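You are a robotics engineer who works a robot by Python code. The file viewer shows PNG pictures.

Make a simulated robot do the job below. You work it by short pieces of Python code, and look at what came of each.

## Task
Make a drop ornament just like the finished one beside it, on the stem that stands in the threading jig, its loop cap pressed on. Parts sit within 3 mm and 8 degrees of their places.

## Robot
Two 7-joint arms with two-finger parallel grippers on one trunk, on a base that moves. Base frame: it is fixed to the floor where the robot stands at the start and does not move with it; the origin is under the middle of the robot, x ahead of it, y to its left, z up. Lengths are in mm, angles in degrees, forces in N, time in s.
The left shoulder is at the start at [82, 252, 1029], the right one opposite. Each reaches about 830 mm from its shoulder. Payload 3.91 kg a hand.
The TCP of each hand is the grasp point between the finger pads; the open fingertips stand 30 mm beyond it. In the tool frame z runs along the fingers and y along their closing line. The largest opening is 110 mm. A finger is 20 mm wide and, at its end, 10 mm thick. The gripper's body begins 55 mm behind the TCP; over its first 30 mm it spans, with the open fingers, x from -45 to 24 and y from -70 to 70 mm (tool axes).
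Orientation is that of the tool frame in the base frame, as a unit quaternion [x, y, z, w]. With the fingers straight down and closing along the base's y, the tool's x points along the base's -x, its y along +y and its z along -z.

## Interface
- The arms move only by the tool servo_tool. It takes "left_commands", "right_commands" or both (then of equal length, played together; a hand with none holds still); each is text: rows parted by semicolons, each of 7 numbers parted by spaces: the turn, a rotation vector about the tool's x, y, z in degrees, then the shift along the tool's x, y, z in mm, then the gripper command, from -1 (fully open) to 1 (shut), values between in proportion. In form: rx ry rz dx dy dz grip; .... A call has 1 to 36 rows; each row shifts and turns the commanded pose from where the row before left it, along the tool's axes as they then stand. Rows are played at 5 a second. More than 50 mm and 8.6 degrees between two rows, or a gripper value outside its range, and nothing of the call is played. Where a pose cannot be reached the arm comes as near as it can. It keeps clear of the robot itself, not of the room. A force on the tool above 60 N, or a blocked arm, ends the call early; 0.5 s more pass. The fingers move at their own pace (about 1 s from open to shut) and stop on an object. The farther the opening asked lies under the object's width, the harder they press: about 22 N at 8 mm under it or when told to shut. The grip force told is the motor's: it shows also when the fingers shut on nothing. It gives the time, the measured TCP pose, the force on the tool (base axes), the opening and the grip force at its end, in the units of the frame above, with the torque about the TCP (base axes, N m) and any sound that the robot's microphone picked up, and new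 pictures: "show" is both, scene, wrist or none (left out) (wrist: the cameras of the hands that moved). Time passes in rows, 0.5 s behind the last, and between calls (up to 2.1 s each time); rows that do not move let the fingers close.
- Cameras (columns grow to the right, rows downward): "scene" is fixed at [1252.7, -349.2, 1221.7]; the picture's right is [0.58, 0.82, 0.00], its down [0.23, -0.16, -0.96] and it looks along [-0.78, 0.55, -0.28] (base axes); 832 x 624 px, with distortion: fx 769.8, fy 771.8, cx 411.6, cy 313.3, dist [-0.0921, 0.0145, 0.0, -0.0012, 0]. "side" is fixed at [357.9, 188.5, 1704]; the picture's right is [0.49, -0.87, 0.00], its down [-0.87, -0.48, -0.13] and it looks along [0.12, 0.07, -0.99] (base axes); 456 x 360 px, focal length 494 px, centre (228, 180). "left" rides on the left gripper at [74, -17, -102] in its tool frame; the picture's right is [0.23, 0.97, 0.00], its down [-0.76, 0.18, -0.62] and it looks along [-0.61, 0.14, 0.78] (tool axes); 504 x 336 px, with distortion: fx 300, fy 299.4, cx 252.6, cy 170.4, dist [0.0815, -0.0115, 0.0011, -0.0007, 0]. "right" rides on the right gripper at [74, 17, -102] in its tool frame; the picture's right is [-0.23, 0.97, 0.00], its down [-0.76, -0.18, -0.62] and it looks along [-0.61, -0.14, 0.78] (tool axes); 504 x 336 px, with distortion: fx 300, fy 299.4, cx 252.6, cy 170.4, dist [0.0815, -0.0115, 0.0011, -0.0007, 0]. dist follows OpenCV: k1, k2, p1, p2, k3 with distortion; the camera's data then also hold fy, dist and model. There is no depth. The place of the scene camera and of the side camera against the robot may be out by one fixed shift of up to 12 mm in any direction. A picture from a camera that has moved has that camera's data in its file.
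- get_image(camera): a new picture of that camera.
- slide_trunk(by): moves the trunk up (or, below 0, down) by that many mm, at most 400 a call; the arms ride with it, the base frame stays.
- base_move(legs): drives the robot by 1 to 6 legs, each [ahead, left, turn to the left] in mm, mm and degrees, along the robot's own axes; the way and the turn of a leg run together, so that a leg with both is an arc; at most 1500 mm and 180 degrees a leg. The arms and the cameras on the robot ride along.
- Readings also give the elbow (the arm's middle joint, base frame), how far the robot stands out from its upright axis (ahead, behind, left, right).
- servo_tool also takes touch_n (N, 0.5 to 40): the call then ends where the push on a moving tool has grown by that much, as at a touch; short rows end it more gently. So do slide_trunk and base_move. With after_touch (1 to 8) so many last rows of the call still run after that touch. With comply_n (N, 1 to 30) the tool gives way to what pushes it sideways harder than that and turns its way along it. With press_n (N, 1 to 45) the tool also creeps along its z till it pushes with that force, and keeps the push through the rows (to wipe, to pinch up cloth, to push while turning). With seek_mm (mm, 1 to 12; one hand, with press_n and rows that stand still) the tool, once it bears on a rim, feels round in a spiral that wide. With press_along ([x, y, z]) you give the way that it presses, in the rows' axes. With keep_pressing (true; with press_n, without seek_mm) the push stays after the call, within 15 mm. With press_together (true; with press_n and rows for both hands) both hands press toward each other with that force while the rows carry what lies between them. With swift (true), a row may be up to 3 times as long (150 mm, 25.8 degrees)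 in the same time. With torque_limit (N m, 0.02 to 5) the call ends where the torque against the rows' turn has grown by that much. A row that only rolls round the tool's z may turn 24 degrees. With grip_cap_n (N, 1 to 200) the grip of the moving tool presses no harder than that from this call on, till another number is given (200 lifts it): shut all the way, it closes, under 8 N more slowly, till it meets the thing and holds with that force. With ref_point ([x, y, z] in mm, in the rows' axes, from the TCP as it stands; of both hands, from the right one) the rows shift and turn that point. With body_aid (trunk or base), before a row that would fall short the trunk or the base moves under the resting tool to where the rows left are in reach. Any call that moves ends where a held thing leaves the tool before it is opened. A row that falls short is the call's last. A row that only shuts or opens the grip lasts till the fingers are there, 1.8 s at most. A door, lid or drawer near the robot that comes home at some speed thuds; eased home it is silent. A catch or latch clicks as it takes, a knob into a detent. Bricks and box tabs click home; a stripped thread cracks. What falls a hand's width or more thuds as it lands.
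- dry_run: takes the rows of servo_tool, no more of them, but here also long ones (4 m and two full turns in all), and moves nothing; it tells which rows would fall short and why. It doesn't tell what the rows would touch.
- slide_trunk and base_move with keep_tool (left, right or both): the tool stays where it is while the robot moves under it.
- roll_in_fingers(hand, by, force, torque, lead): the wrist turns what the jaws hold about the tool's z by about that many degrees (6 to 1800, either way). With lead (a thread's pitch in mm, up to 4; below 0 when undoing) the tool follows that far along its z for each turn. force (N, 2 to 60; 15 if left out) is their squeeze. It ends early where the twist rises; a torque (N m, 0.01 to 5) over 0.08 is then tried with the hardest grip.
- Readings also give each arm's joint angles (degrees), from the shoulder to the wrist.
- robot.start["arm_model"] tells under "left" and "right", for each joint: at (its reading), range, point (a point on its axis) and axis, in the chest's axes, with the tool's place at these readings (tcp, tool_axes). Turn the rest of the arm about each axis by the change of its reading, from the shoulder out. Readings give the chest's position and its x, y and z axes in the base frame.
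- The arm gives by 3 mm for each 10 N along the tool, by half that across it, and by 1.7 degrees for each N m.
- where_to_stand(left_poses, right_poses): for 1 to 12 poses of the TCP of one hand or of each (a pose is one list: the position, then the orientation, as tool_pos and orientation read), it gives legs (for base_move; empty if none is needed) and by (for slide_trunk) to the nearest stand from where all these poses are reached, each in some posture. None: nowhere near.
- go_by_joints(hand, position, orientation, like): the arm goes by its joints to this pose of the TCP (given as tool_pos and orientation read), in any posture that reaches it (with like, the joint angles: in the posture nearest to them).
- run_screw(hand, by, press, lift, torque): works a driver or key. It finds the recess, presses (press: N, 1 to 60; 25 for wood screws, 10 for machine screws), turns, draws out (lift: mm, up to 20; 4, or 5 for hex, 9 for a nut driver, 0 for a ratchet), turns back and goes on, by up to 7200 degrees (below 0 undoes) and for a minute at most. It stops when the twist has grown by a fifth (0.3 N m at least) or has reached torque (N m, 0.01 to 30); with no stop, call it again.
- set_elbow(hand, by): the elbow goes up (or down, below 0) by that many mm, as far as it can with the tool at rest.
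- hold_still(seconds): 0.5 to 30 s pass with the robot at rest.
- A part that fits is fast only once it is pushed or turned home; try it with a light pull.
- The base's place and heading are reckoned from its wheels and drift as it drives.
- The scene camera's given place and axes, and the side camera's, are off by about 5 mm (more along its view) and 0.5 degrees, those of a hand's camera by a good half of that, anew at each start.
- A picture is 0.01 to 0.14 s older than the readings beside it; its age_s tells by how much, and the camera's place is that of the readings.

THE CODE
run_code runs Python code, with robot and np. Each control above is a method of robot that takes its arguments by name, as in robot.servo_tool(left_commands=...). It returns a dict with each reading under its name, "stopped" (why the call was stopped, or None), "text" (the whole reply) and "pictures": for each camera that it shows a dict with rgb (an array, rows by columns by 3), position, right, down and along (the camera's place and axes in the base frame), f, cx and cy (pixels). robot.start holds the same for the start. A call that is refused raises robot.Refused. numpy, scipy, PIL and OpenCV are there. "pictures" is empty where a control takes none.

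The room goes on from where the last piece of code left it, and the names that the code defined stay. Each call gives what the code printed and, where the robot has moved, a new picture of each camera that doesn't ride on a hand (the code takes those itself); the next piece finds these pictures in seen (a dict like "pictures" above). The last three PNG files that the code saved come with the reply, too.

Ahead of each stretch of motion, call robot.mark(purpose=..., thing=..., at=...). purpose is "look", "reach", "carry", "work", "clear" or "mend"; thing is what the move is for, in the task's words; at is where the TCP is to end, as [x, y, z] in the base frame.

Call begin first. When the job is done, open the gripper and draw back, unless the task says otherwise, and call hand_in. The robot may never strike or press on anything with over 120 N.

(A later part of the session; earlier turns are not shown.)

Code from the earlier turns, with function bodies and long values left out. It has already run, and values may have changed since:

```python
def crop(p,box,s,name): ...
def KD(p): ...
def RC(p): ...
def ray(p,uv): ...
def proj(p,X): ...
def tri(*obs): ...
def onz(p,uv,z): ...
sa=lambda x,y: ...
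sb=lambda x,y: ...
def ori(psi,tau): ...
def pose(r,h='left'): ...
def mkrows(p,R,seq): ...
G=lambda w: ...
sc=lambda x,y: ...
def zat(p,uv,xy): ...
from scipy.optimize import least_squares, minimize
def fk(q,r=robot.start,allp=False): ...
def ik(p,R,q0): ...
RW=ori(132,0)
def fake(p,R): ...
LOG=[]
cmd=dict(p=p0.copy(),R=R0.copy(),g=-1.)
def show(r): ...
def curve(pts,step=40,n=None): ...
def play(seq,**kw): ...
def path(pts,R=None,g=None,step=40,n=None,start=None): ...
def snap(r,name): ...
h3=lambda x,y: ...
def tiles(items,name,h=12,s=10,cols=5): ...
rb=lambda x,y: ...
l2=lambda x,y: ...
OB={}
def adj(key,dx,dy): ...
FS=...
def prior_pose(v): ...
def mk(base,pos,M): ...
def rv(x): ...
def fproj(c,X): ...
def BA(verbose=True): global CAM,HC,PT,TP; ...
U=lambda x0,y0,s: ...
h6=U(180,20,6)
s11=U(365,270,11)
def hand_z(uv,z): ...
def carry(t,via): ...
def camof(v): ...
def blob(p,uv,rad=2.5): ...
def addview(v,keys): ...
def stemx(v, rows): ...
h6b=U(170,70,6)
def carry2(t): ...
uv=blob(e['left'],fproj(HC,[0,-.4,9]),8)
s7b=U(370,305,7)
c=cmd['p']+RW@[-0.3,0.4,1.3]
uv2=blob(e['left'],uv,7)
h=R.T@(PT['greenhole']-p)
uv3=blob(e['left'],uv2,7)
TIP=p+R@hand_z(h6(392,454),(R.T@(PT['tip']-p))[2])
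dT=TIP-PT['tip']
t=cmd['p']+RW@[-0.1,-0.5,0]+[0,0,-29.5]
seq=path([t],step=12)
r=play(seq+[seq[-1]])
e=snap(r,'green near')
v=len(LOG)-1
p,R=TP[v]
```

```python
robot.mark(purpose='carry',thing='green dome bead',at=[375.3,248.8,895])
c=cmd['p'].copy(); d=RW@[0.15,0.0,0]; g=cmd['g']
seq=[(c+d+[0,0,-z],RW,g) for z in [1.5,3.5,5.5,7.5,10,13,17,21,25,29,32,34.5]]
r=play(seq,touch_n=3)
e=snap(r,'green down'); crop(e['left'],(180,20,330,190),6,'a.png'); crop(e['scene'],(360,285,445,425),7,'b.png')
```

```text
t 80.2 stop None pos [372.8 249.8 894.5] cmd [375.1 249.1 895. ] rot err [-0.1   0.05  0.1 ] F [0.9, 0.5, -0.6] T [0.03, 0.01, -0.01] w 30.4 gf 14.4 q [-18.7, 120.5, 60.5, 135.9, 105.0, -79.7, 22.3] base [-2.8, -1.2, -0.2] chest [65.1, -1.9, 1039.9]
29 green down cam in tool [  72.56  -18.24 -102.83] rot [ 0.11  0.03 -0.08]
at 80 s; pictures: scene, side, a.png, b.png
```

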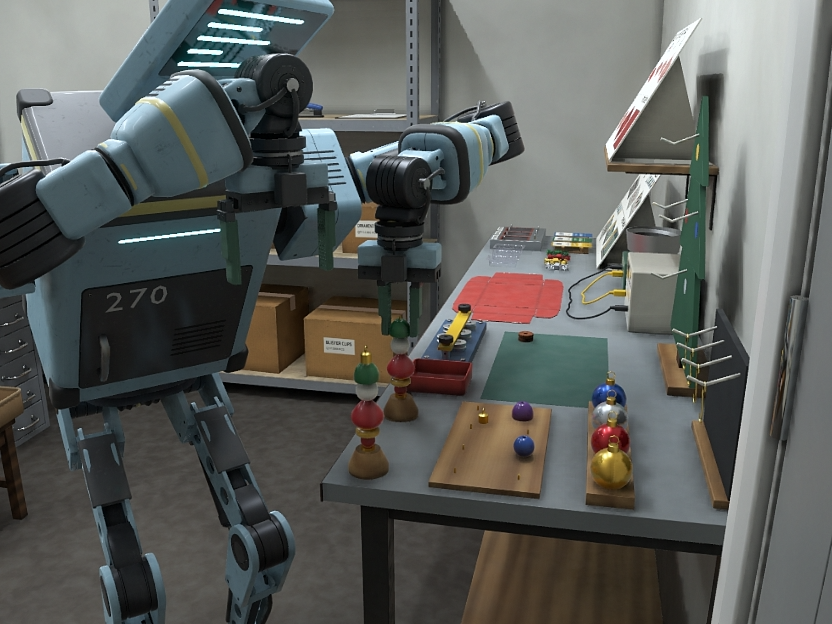

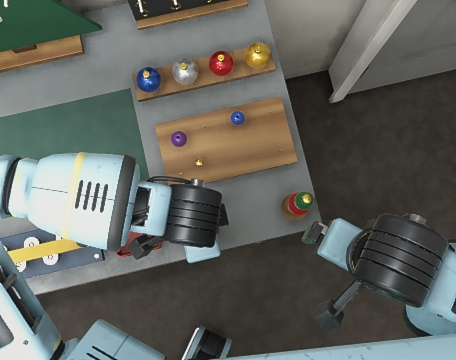

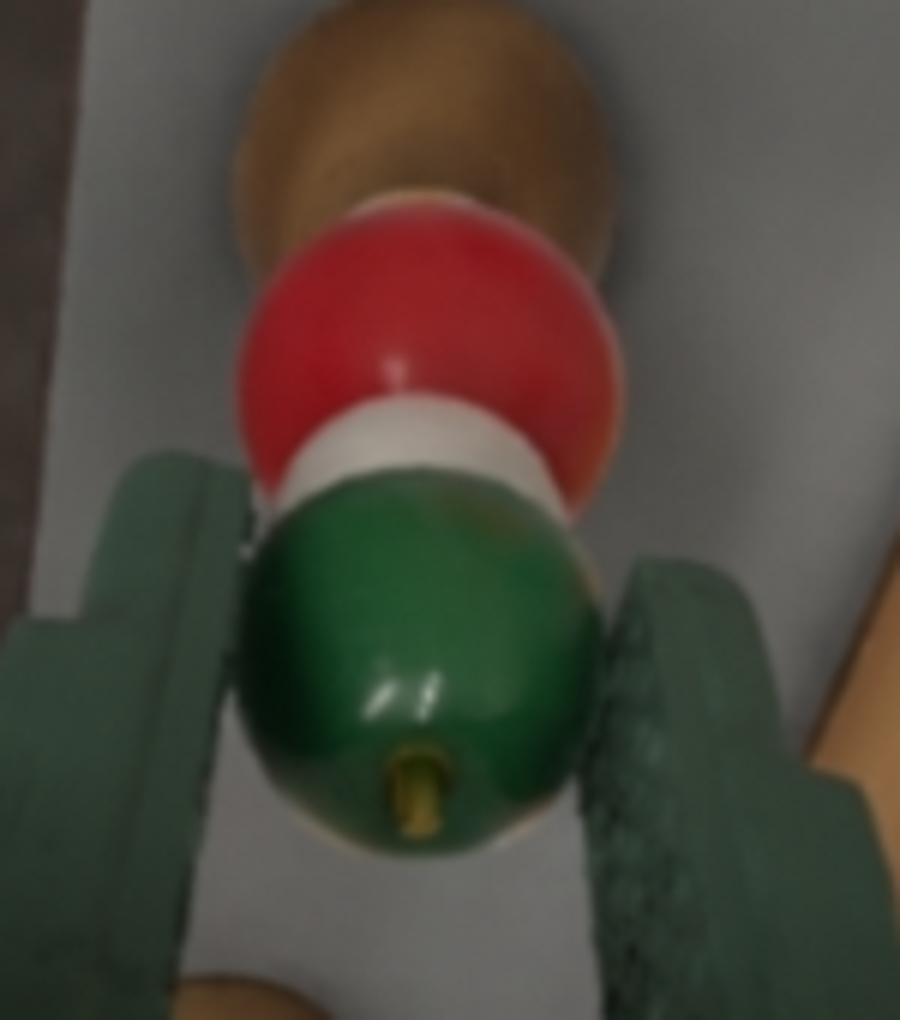

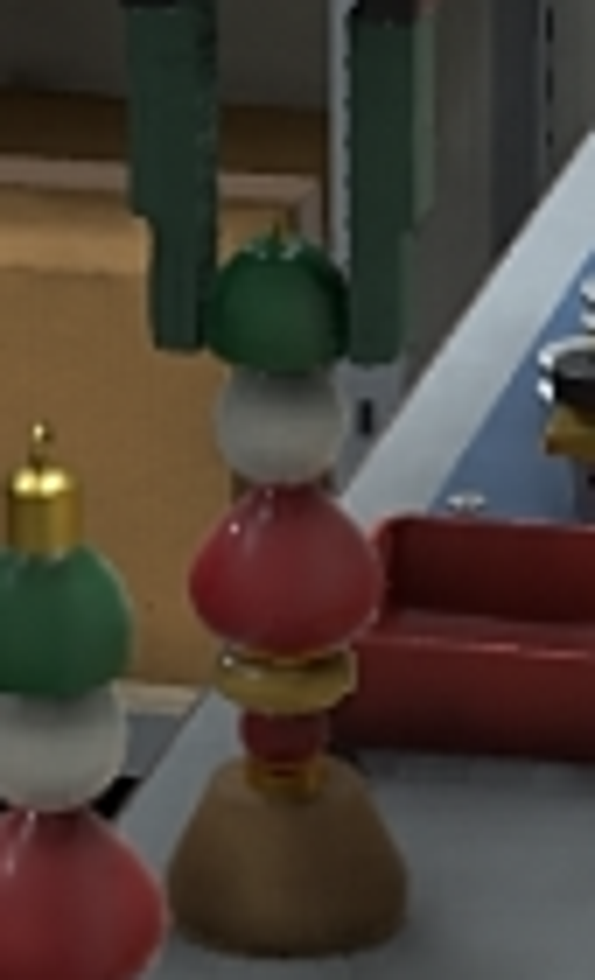

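```python
h5=U(170,30,5)
OB[25,'captop']=h5(584,81);OB[26,'captop']=h5(567,90);OB[21,'captop']=h6b(526,748);OB['S','captop']=U(450,380,9)(301,316);OB[12,'captop']=h3(382,57)
BA(False); print(PT['captop'],{v:(fproj(CAM[v],PT['captop'])-uv).round(1).tolist() for (v,k),uv in OB.items() if k=='captop'})
z=PT['captop'][2]; print('dia',np.linalg.norm(onz(CAM[26],h5(475,90),z)-onz(CAM[26],h5(659,90),z)))
a=onz(CAM[26],h5(596,58),z+5)-onz(CAM[26],h5(553,165),z+5); print('loop dir',np.degrees(np.arctan2(a[1],a[0])),a)
a=onz(CAM['R'],rb(484,545),902)-onz(CAM['R'],rb(447,586),902); print('sample loop dir',np.degrees(np.arctan2(a[1],a[0])),a)
ST=tri((CAM['S'],sc(187,294)),(CAM['R'],rb(457,548)),(CAM['D'],sb(941,652))); print('sample cap top',ST)
for k,uv in dict(capbot=(188,345),white=(191,510),foot=(199,850)).items(): print(k,zat(CAM['S'],sc(*uv),ST[0][:2]))
ims=np.mean([robot.get_image(camera='right')['pictures']['right']['rgb'] for i in range(6)],0)
crop(ims,(330,75,390,130),14,'a.png')
```

```text
[480.07696573 319.77553505 758.01782363] {25: [-0.3, -0.0], 26: [0.2, 0.2], 21: [0.0, -0.1], 'S': [0.0, -0.2], 12: [0.1, -0.1]}
dia 14.625832364685113
loop dir 125.85447145217535 [-4.88031402  6.75318057  0.        ]
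sample loop dir 137.17053571179008 [-6.30608313  5.84552354  0.        ]
sample cap top (array([493.2, 117.4, 896.9]), [0.7, 0.5, 0.6])
capbot [492.8 116.8 885.7]
white [492.8 116.7 849.4]
foot [492.8 116.7 771.8]
at 80 s; pictures: a.png
```

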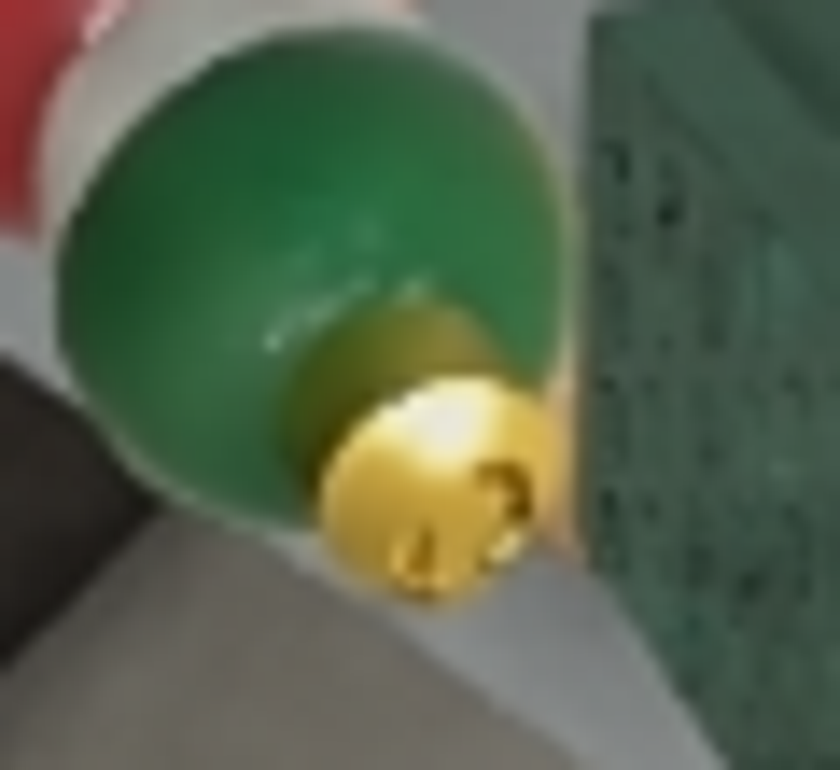

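```python
def ringfit(c0,obs,fixr=None):
    th=np.linspace(0,2*np.pi,720)
    def f(x):
        a=np.radians(x[0]); rr,zc=(x[1],x[2]) if fixr is None else fixr
        X=c0+np.outer(np.cos(th),[np.cos(a),np.sin(a),0])*rr+np.outer(np.sin(th)*rr+zc,[0,0,1])
        return np.r_[[np.linalg.norm(fproj(c,X)-uv,axis=1).min() for c,uv in obs],(x[1]-4.3)*.5,(x[2]-5)*.5]
    s=least_squares(f,[130,4.3,5],diff_step=1e-3); return s.x.round(1),round(s.cost,2)
o=[(CAM[26],h5(*u)) for u in [(595,65),(590,105),(570,145),(551,160)]]+[(CAM[25],h5(*u)) for u in [(611,57),(603,100),(588,135),(570,145)]]+[(CAM[21],h6b(*u)) for u in [(535,748),(540,785),(525,825),(514,800)]]
x,c_=ringfit(PT['captop'],o); print(x,c_)
r14=U(330,75,14); c0=onz(CAM['R'],r14(443,490),896.9)
print(ringfit(c0,[(CAM['R'],r14(*u)) for u in [(490,478),(518,492),(520,530),(490,570),(425,590),(408,555)]],x[1:]))
robot.mark(purpose='clear',thing='green dome bead',at=[375,249,917])
c=cmd['p'].copy()
r=play([(c,RW,G(36)),(c,RW,G(46)),(c,RW,G(46)),(c+[0,0,6],RW,G(46)),(c+[0,0,22],RW,G(46))])
robot.mark(purpose='reach',thing='loop cap',at=[480.1,319.8,780])
t=np.r_[PT['captop'][:2],779.8]-np.array([-0.4,-0.2,0])
seq=path([c+[0,0,52],[430,286,944],t+[0,0,130],t+[0,0,8]],step=40)+[(t+[0,0,3],RW,0),(t,RW,0)]
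seq=[(q,Q,G(46) if i<4 else G(30)) for i,(q,Q,_) in enumerate(seq)]
r=play(seq)
e=snap(r,'at cap'); v=len(LOG)-1; crop(e['left'],(190,80,310,180),8,'a.png'); crop(e['scene'],(370,305,520,445),7,'b.png')
print((fproj(HC,[0,-.4,21.8])-[189.5,79.5])*8)
```

```text
[125.3   4.    5.7] 0.48
(array([124.1,   4.3,   5. ]), np.float64(0.36))
t 82.1 stop None pos [371.4 249.1 917.3] cmd [375.1 249.1 917. ] rot err [-0.1   0.05  0.1 ] F [0.2, -0.3, -0.6] T [0.0, 0.0, 0.04] w 46.3 gf 0.1 q [-15.8, 120.5, 61.9, 135.1, 108.9, -81.9, 21.4] base [-2.8, -1.2, -0.2] chest [65.1, -1.8, 1039.9]
t 85.0 stop None pos [479.8 319.3 779.1] cmd [480.5 320.  779.8] rot err [0.35 0.22 0.1 ] F [0.5, 0.6, 0.5] T [0.02, 0.04, 0.0] w 29.4 gf 0.1 q [-34.9, 122.5, 53.1, 112.2, 93.5, -68.6, 2.4] base [-2.8, -1.2, -0.2] chest [65.3, 0.1, 1038.7]
30 at cap cam in tool [  74.16  -17.76 -101.5 ] rot [-0.08  0.24 -0.16]
[481.66130461 411.79207866]
at 85 s; pictures: scene, side, a.png, b.png
```

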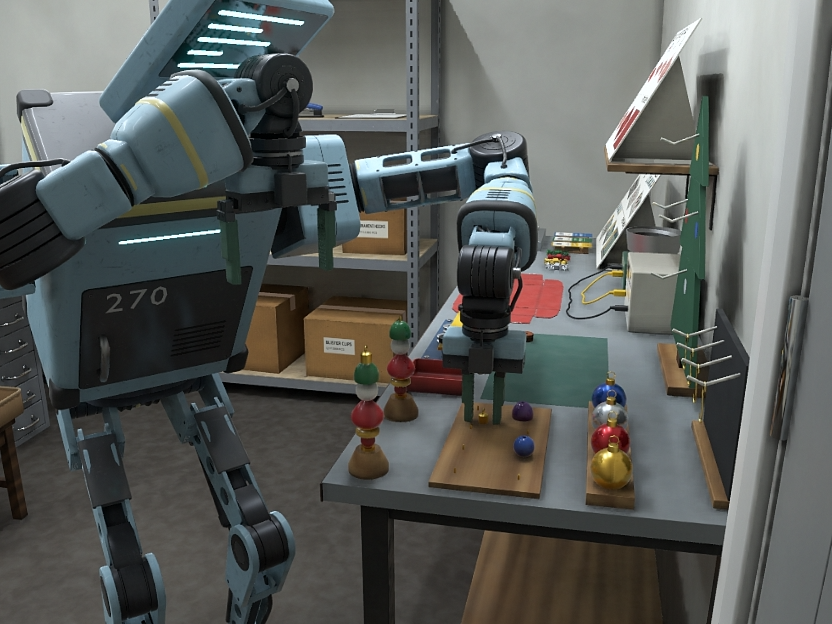

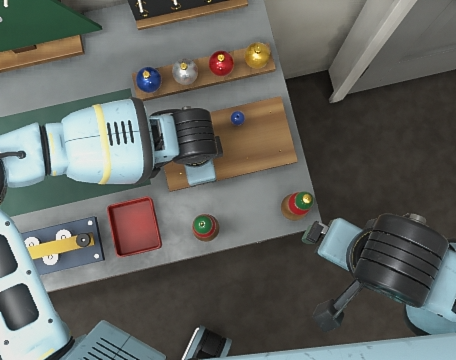

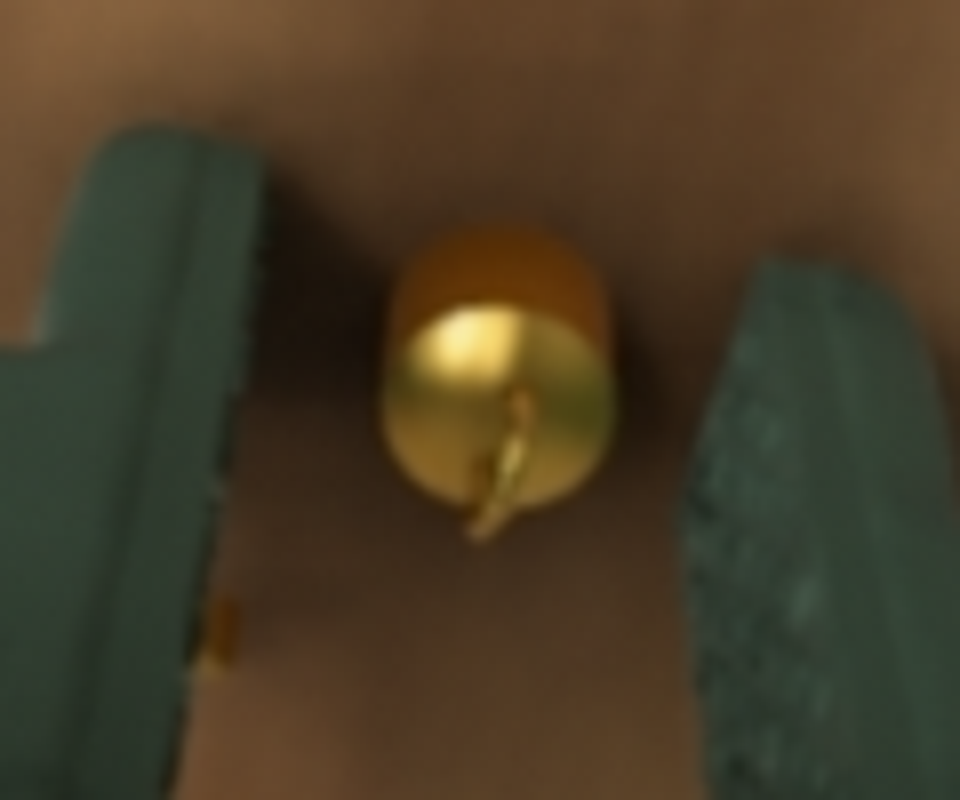

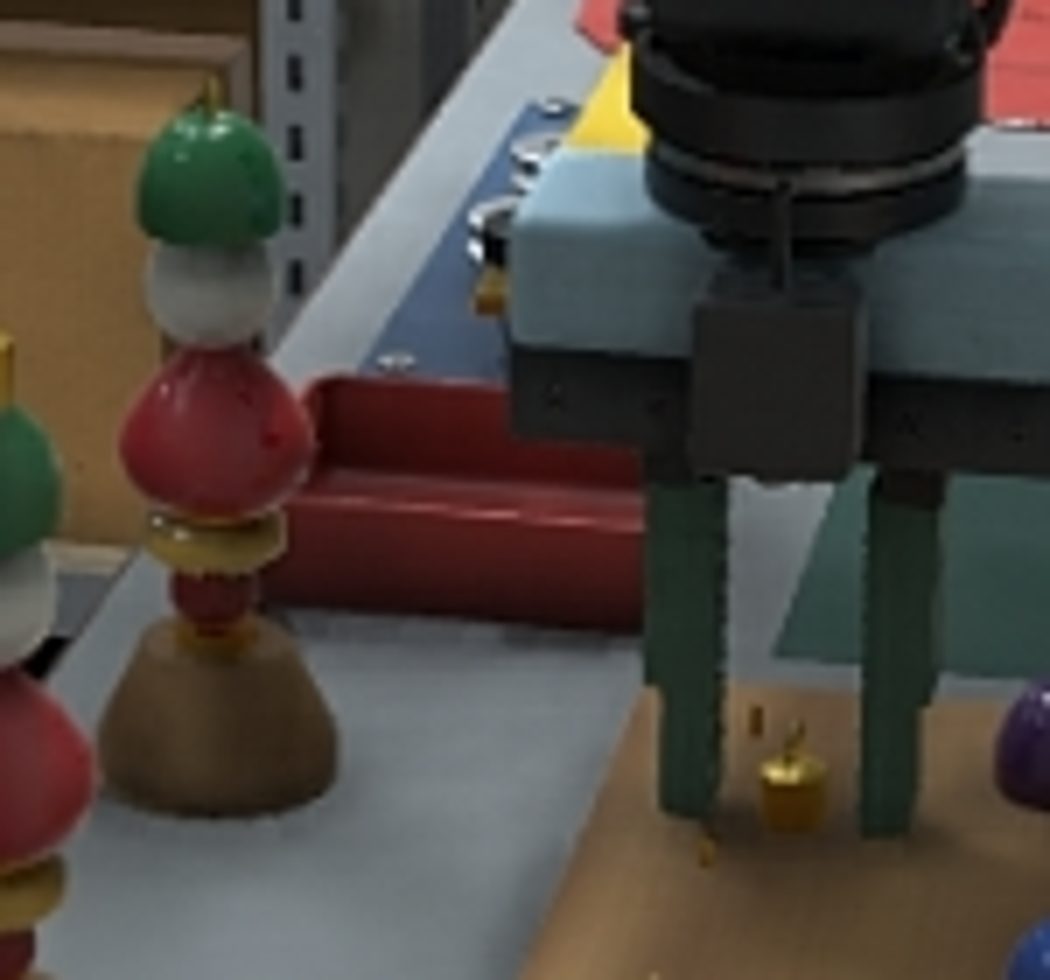

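```python
h8=U(190,80,8); OB[30,'captop']=h8(499,408); FS.append((30,(-10,-14.7,30),s7b(709,820)));FS.append((30,(-10,14.7,30),s7b(862,836)))
robot.mark(purpose='reach',thing='loop cap',at=[480.1,319.8,780])
c=cmd['p']+RW@[0,0.7,0]
r=play([(c,RW,g) for g in (G(26),G(20),G(15),G(8),1,1)],grip_cap_n=200); print([l for l in r['text'].split('\n') if 'mean' in l])
e=snap(r,'grip cap'); v=len(LOG)-1; crop(e['left'],(190,80,310,180),8,'a.png'); crop(e['scene'],(445,380,525,445),10,'b.png')
```

```text
t 87.0 stop None pos [480.6 320.2 779.5] cmd [481.  320.4 779.8] rot err [0.24 0.27 0.2 ] F [0.5, -0.4, 0.1] T [-0.02, -0.01, -0.04] w 13.3 gf 21.9 q [-34.9, 122.4, 53.0, 112.0, 93.5, -68.6, 2.3] base [-2.8, -1.2, -0.2] chest [65.3, 0.1, 1038.7]
['left_mean force: [0.05, 0.03, -0.11]', 'right_mean force: [-0.18, 0.0, -0.01]']
31 grip cap cam in tool [  73.91  -17.59 -102.53] rot [-0.08  0.22 -0.12]
at 87 s; pictures: scene, side, a.png, b.png
```

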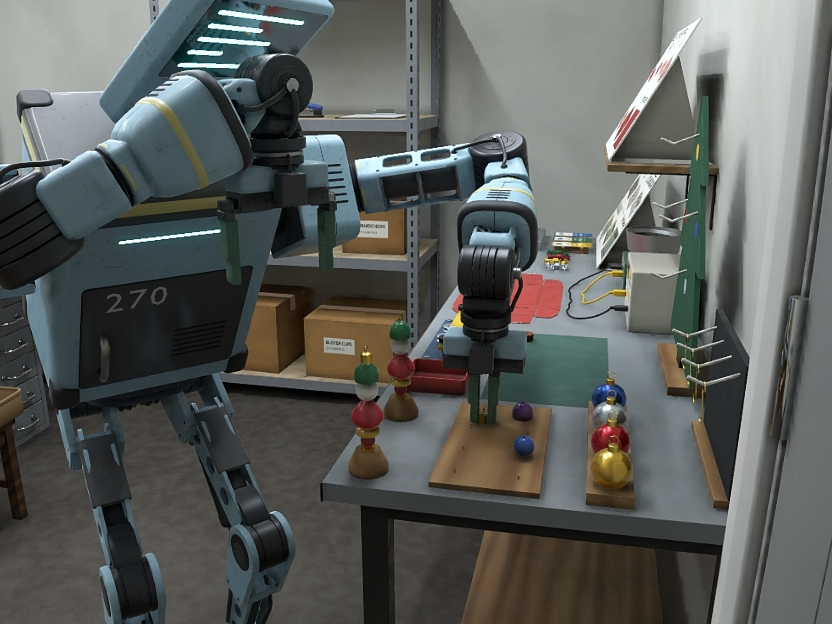

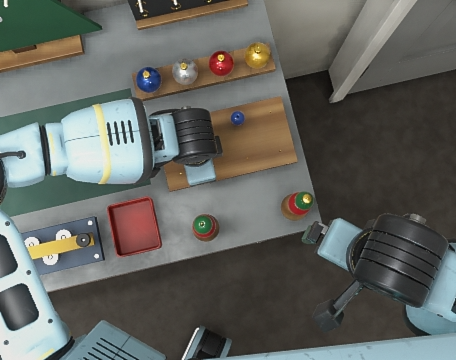

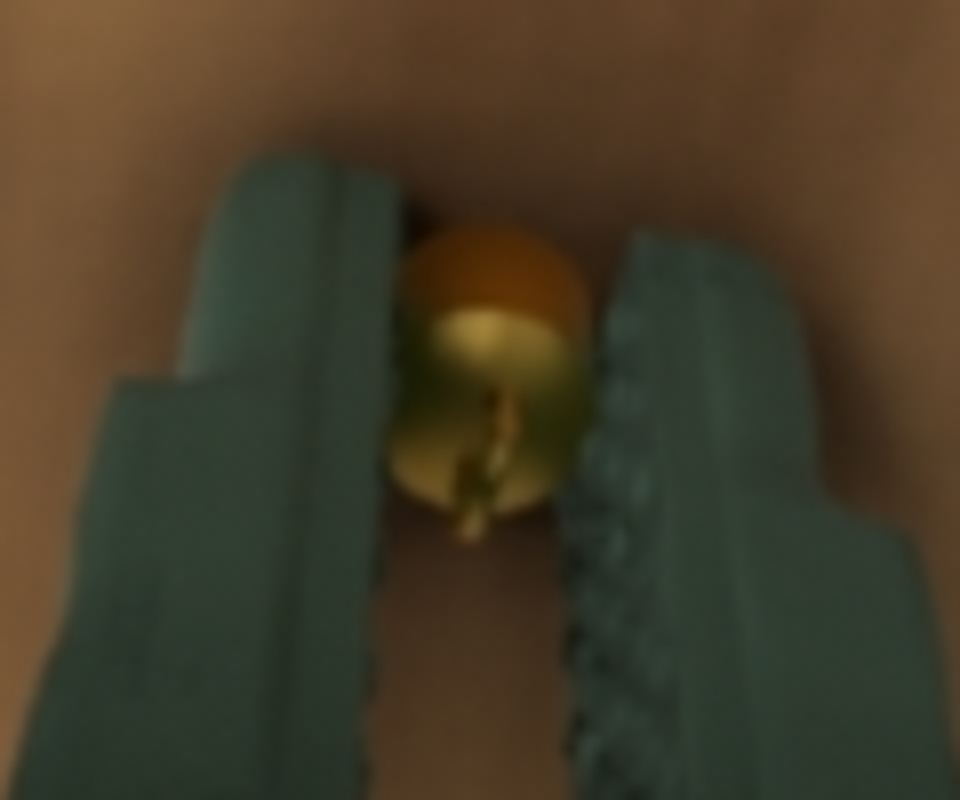

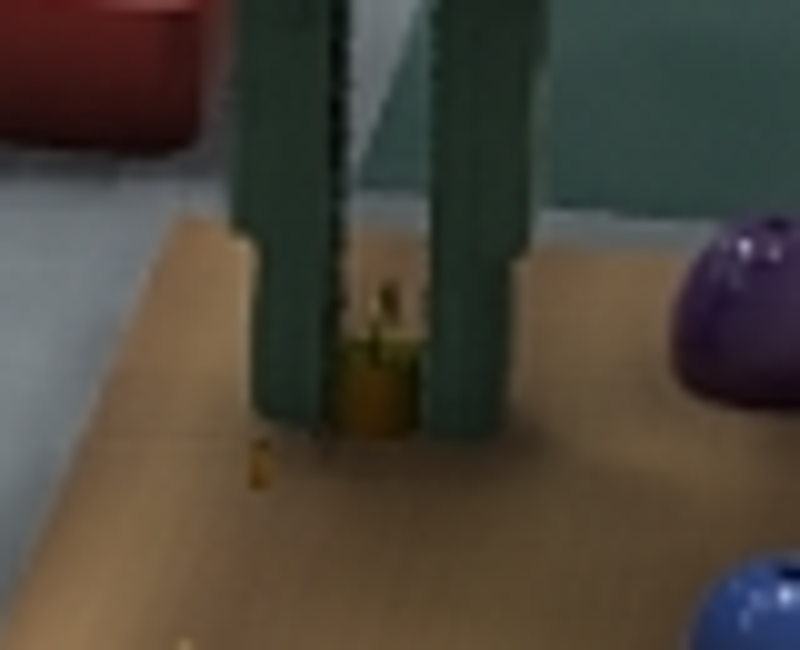

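```python
OB[31,'captop']=h8(484,413)
robot.mark(purpose='carry',thing='loop cap',at=[376,247.8,947])
r=carry2([376.3,248.0,947])
e=snap(r,'cap hover'); v=len(LOG)-1; crop(e['left'],(190,50,310,170),8,'a.png'); crop(e['scene'],(365,270,435,350),11,'b.png')
addview(v,['purplehole','bluehole']); BA(False)
for i in (30,31): p,R=TP[i]; print(R.T@(PT['captop']-p))
p,R=TP[v]; print('tcp-cmd',RW.T@(p-cmd['p']),'tip in tool',R.T@(PT['tip']+dT-p),(fproj(CAM[v],PT['tip']+dT)-[189.5,49.5])*8)
```

```text
t 90.0 stop None pos [373.3 247.2 947.9] cmd [376.3 248.  947. ] rot err [0.24 0.27 0.2 ] F [1.2, 0.2, -0.1] T [0.02, 0.03, 0.03] w 13.3 gf 21.7 q [-12.5, 121.5, 63.7, 132.7, 113.8, -84.9, 20.0] base [-2.8, -1.2, -0.2] chest [66.4, -0.3, 1041.4]
32 cap hover cam in tool [  74.57  -15.78 -102.72] rot [ 0.07  0.12 -0.14]
[ 0.58372926  0.52852173 21.46024118]
[-0.03873463 -0.29768318 21.84074051]
tcp-cmd [ 1.31245853 -1.69803651 -1.47687025] tip in tool [-1.33856889  1.13148975 56.11532379] [500.25127147 425.93027776]
at 90 s; pictures: scene, side, a.png, b.png
```

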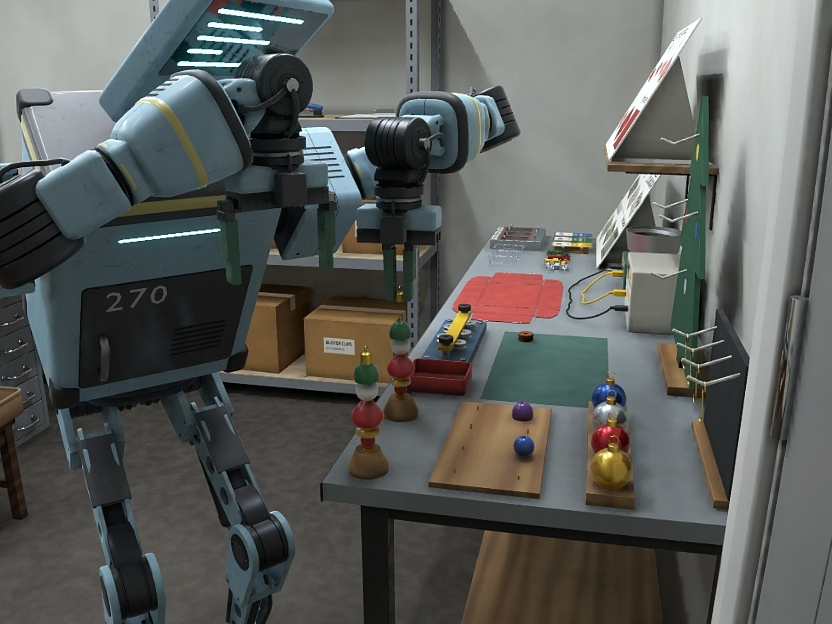

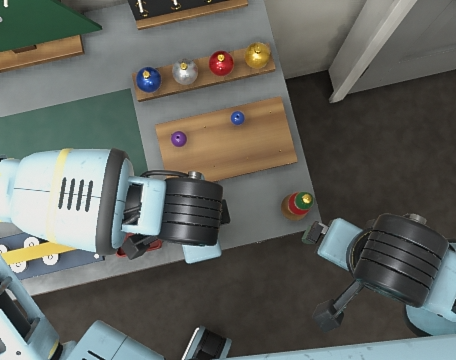

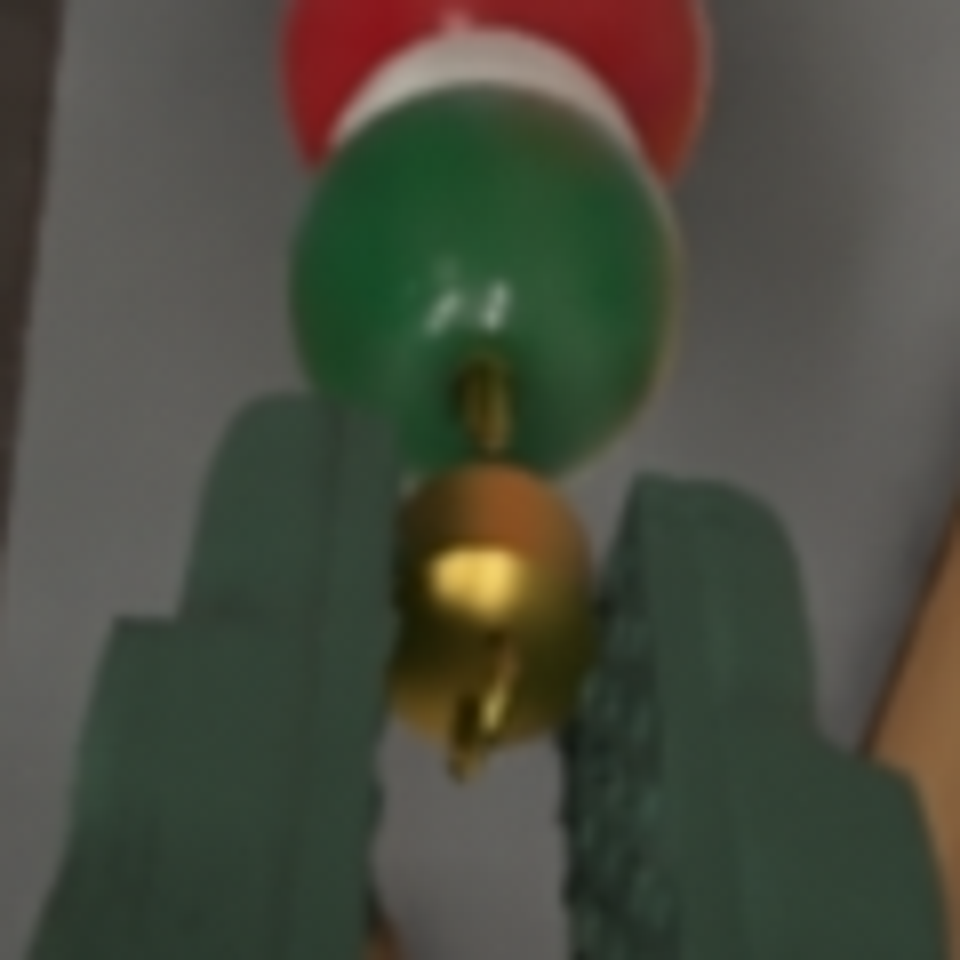

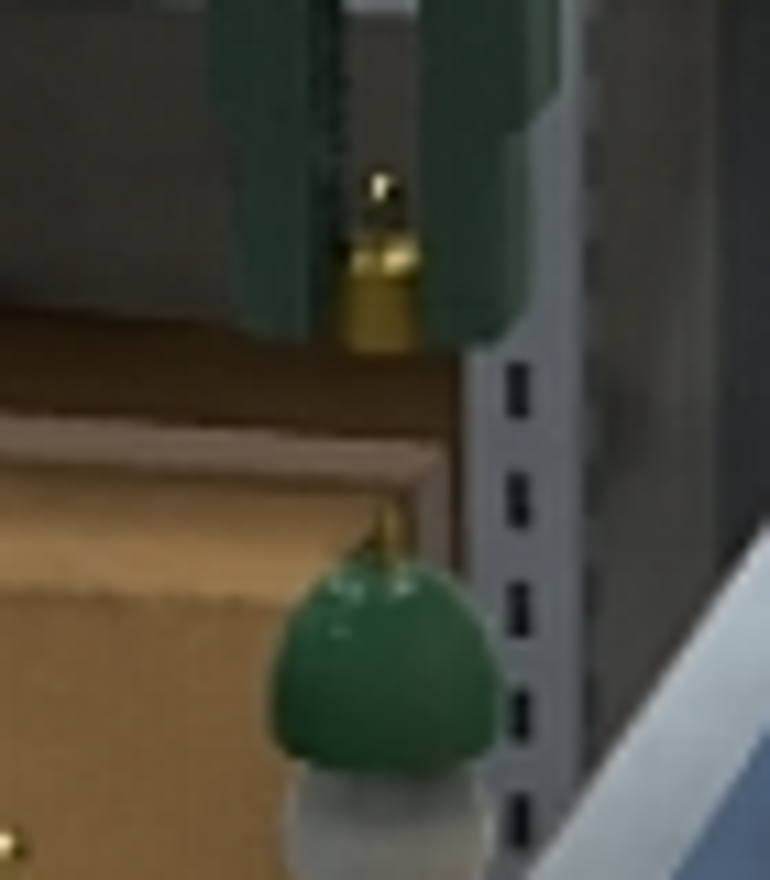

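```python
h8b=U(190,50,8)
FS.append((32,(-10,-6.65,30),s11(308,340)));FS.append((32,(-10,6.65,30),s11(424,348))); BA(False)
p,R=TP[32]; zt=(R.T@(PT['tip']-p))[2]; tt=hand_z(h8b(492,434),zt); TIP=p+R@tt; print(tt,TIP); dT=TIP-PT['tip']
B=hand_z(h8b(484,651),21.7)[:2]; print('cap',B)
robot.mark(purpose='carry',thing='loop cap',at=[376,247.2,926])
t=cmd['p']+RW@[-1.0,-0.1,0]+[0,0,-17.5]
seq=path([t],step=8); r=play(seq+[seq[-1]])
e=snap(r,'cap near'); v=len(LOG)-1
addview(v,['purplehole','bluehole']); BA(False)
p,R=TP[v]; print('tcp-cmd',RW.T@(p-cmd['p']),'tip in tool',R.T@(PT['tip']+dT-p))
crop(e['left'],(190,50,310,170),8,'a.png'); crop(e['scene'],(365,270,435,350),11,'b.png')
```

```text
[-1.95743659  0.64271174 55.82677352] [375.92973575 247.05924441 892.43223158]
cap [ 0.13096879 -0.32148168]
t 91.2 stop None pos [376.  246.8 929.2] cmd [376.9 247.2 929.5] rot err [ 0.3   0.12 -0.01] F [0.7, 0.5, -0.2] T [0.01, -0.02, 0.02] w 13.3 gf 22.3 q [-15.5, 121.4, 63.6, 133.6, 110.9, -83.4, 21.0] base [-2.8, -1.2, -0.2] chest [66.7, -0.2, 1041.2]
33 cap near cam in tool [  73.4   -18.7  -102.05] rot [-0.16 -0.03 -0.  ]
tcp-cmd [ 0.02822657 -1.63252357  0.33994053] tip in tool [ 0.32709333  0.80887596 36.73165162]
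at 91 s; pictures: scene, side, a.png, b.png
```

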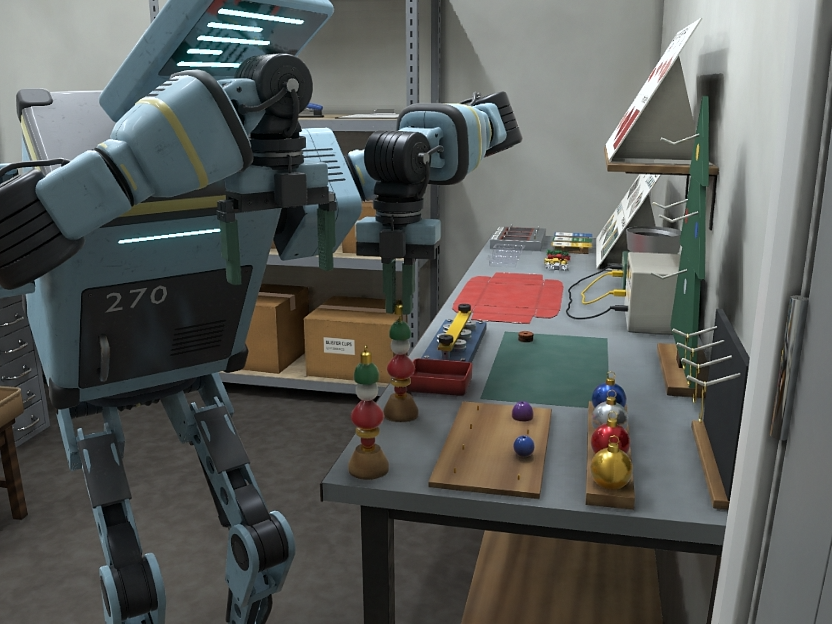

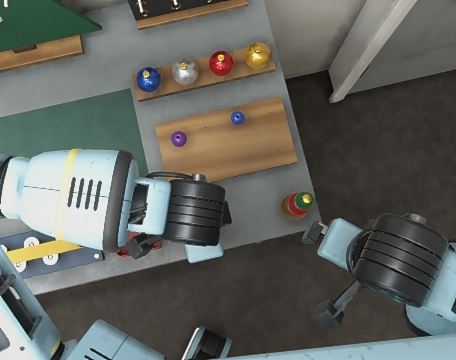

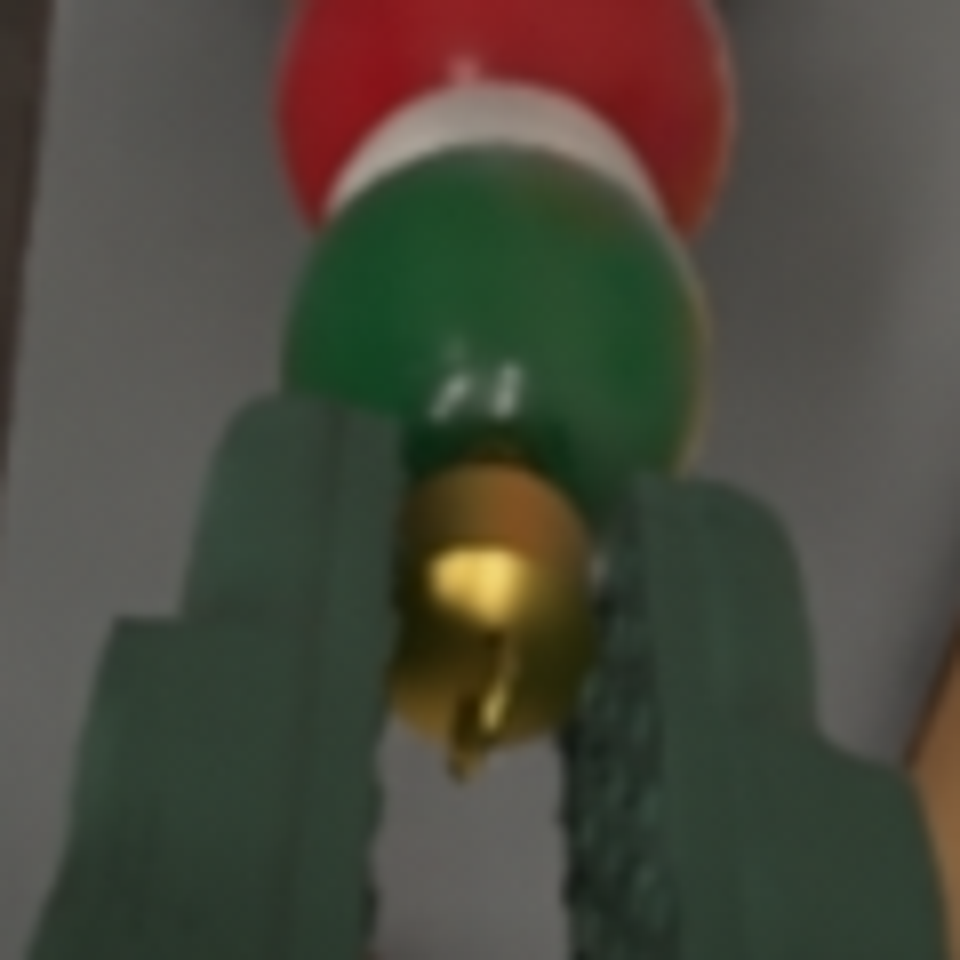

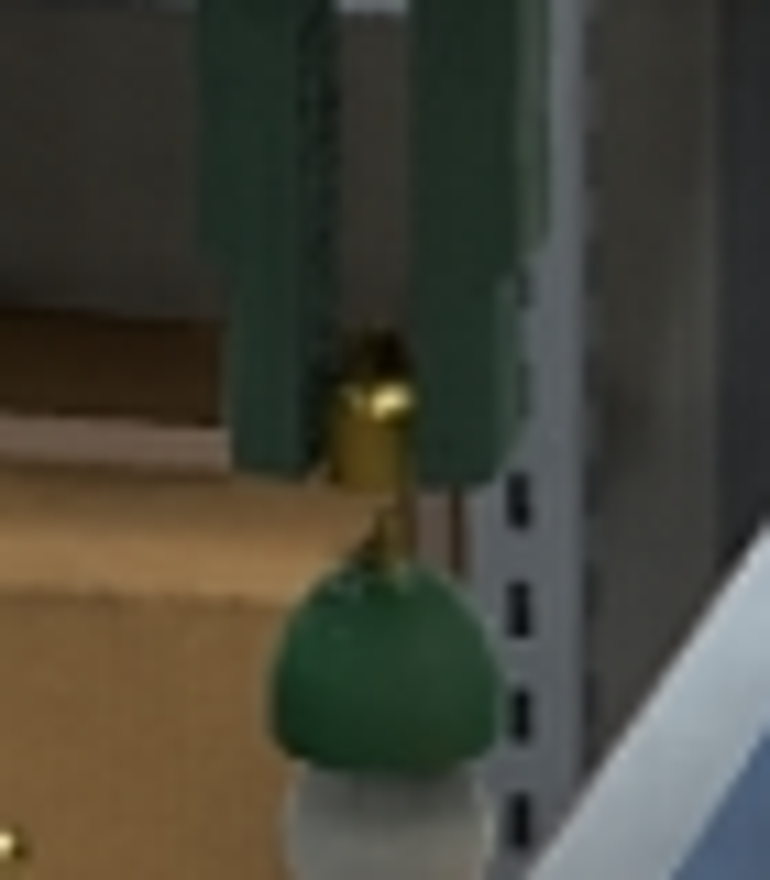

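```python
robot.mark(purpose='carry',thing='loop cap',at=[376,247.2,921])
c=cmd['p'].copy(); d=RW@[0.15,0.75,0]
seq=[(c+d+[0,0,-z],RW,1) for z in [.7,1.5,2.5,3.5,4.5,5.5,6.5,7.5,8.5,9.5]]
r=play(seq,touch_n=3); print(r['text'])
e=snap(r,'cap on'); v=len(LOG)-1
addview(v,['purplehole','bluehole']); BA(False)
p,R=TP[v]; print(p,'tcp-cmd',RW.T@(p-cmd['p']),'tip in tool',R.T@(PT['tip']+dT-p))
crop(e['left'],(190,50,310,170),8,'a.png'); crop(e['scene'],(365,270,435,350),11,'b.png')
```

```text
t 93.5 stop None pos [377.1 247.4 919.8] cmd [377.4 247.8 920. ] rot err [0.24 0.27 0.1 ] F [0.5, -0.8, 0.3] T [0.01, 0.01, 0.03] w 13.3 gf 22.0 q [-16.3, 121.3, 62.6, 134.0, 109.4, -82.3, 21.2] base [-2.8, -1.2, -0.2] chest [66.6, -0.3, 1041.2]
t: 93.5
left_tool_pos: [377.1, 247.4, 919.8]
left_orientation: [0.406, 0.914, 0.001, -0.003]
left_wrist_force: [0.5, -0.8, 0.3]
left_ft_torque: [0.01, 0.01, 0.03]
left_width: 13.3
left_gripper_force: 22.0
left_joint angles: [-16.3, 121.3, 62.6, 134.0, 109.4, -82.3, 21.2]
left_elbow: [243.1, 523.1, 1141.4]
right_tool_pos: [429.8, 40.5, 1023.9]
right_orientation: [0.0, 1.0, 0.0, 0.0]
right_wrist_force: [0.1, 0.6, -0.4]
right_ft_torque: [0.0, 0.02, -0.02]
right_width: 109.8
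right_gripper_force: 0.0
right_joint angles: [130.7, 2.0, -64.7, 91.3, 97.8, -115.2, 92.5]
right_elbow: [414.7, -237.4, 1079.7]
left joints allow a turn about the tool's z of: [190.0, -170.0]
trunk travel left (down, up): [-289.0, 225.0]
robot x, y, heading: [-2.8, -1.2, -0.2]
stands out: [491.0, 317.0, 594.0, 319.0]
chest position: [66.6, -0.3, 1041.2]
chest axes: [[0.8273, 0.0, -0.5617], [0.0, 1.0, 0.0], [0.5617, 0.0, 0.8273]]
34 cap on cam in tool [  73.18  -17.55 -102.33] rot [ 0.04  0.16 -0.12]
[377.28802691 247.15419703 920.00040449] tcp-cmd [-0.43967314 -0.48170557 -0.00040449] tip in tool [ 0.69521228 -1.05715641 27.5681235 ]
at 94 s; pictures: scene, side, a.png, b.png
```

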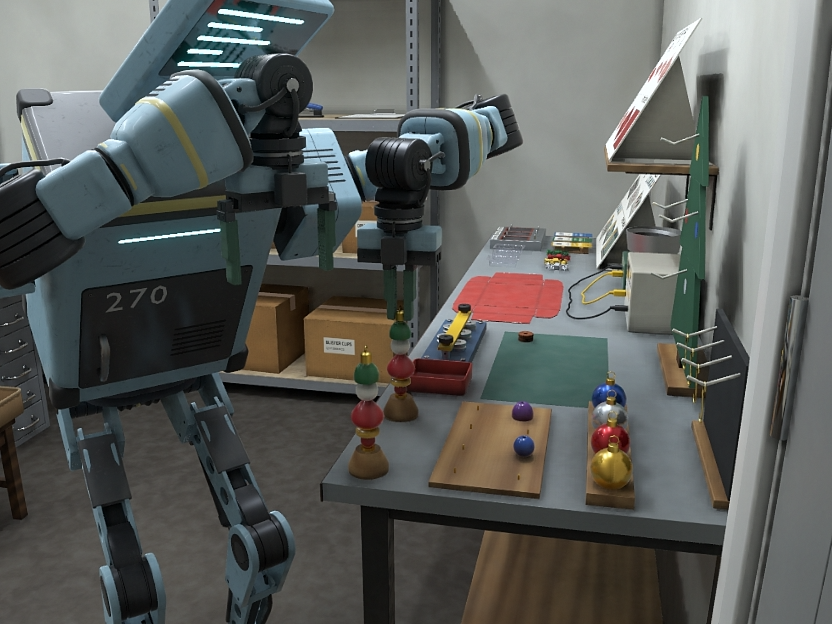

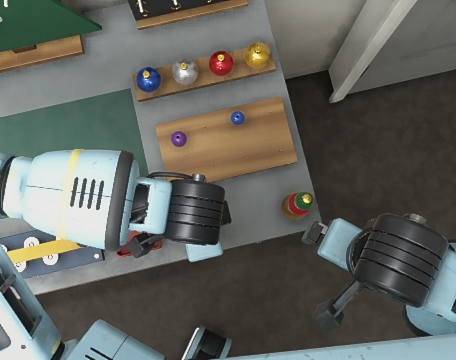

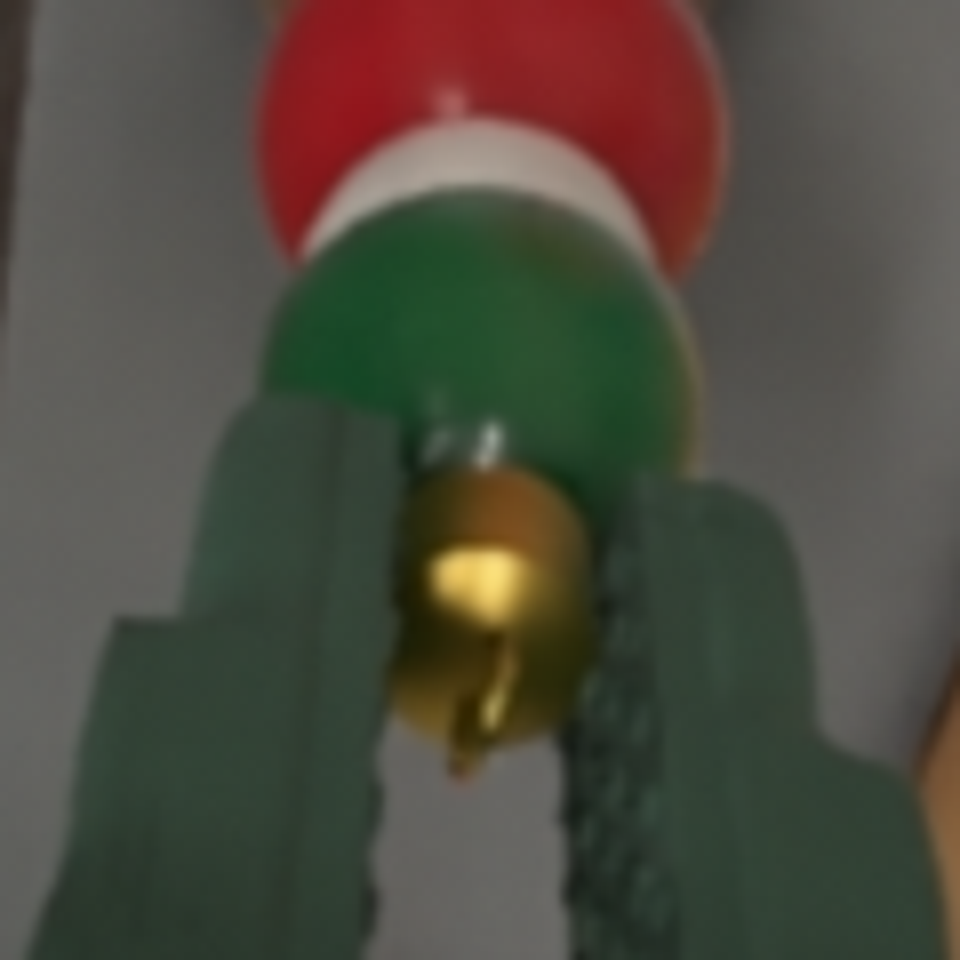

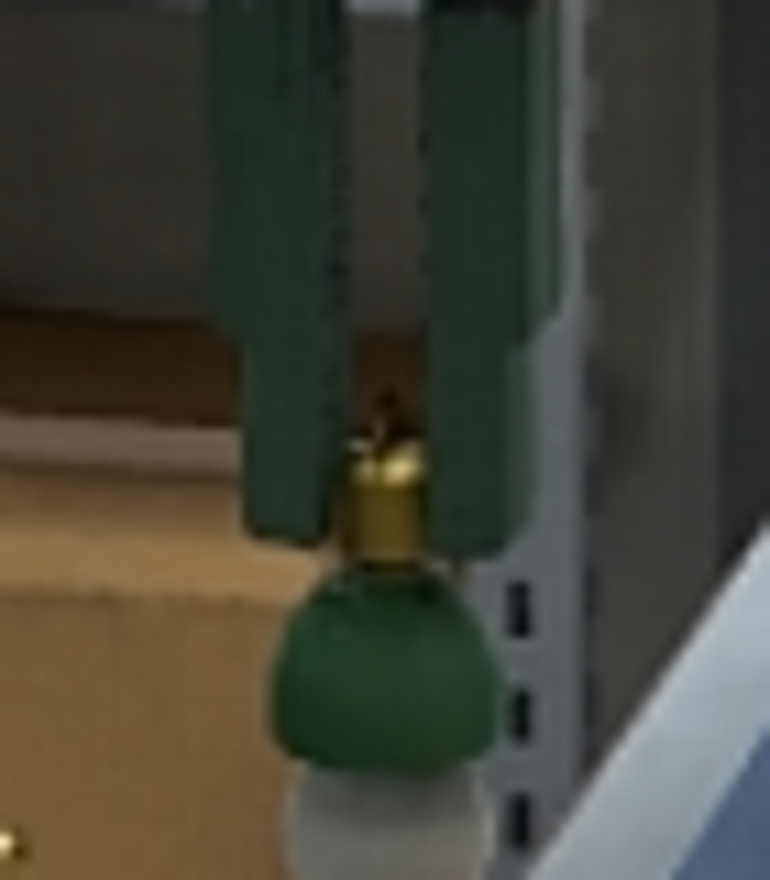

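```python
robot.mark(purpose='work',thing='loop cap',at=[376.4,247.1,918])
c=cmd['p']+RW@[0.4,-0.6,0.3]
r=play([(c,RW,1)]*10,press_n=15); print(r['text'])
e=snap(r,'cap pressed'); v=len(LOG)-1
addview(v,['purplehole','bluehole']); BA(False)
p,R=TP[v]; print(p,'tip in tool',R.T@(PT['tip']+dT-p))
crop(e['left'],(190,50,310,170),8,'a.png'); crop(e['scene'],(365,270,435,350),11,'b.png')
```

```text
t 95.7 stop None pos [376.6 247.2 916.3] cmd [376.6 247.7 919.7] rot err [ 0.21 -0.09  0.1 ] F [-0.2, 0.6, 12.9] T [0.0, 0.01, 0.01] w 13.2 gf 22.0 q [-16.5, 121.2, 62.2, 134.4, 108.6, -81.8, 21.4] base [-2.8, -1.2, -0.2] chest [66.0, -0.7, 1041.2]
t: 95.7
left_tool_pos: [376.6, 247.2, 916.3]
left_orientation: [0.406, 0.914, 0.002, 0.0]
left_wrist_force: [-0.2, 0.6, 12.9]
left_mean force: [-0.41, 0.1, 13.56]
left_ft_torque: [0.0, 0.01, 0.01]
left_width: 13.2
left_gripper_force: 22.0
left_joint angles: [-16.5, 121.2, 62.2, 134.4, 108.6, -81.8, 21.4]
left_elbow: [242.0, 522.0, 1139.7]
right_tool_pos: [429.3, 40.2, 1023.9]
right_orientation: [0.0, 1.0, 0.0, 0.001]
right_wrist_force: [-0.6, 0.7, 0.5]
right_mean force: [0.04, 0.13, 0.02]
right_ft_torque: [-0.01, 0.01, 0.0]
right_width: 109.8
right_gripper_force: 0.0
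right_joint angles: [130.7, 2.0, -64.7, 91.3, 97.8, -115.2, 92.5]
right_elbow: [414.7, -237.4, 1079.7]
left joints allow a turn about the tool's z of: [190.0, -160.0]
trunk travel left (down, up): [-289.0, 225.0]
robot x, y, heading: [-2.8, -1.2, -0.2]
stands out: [491.0, 317.0, 594.0, 319.0]
chest position: [66.0, -0.7, 1041.2]
chest axes: [[0.8277, 0.0002, -0.5612], [0.0, 1.0, 0.0004], [0.5612, -0.0003, 0.8277]]
heard: snap
35 cap pressed cam in tool [  74.14  -18.1  -103.15] rot [-0.06  0.05 -0.15]
[376.27018041 246.91157009 916.8587809 ] tip in tool [ 0.31226026 -0.22002694 24.42275232]
at 96 s; pictures: scene, side, a.png, b.png
```

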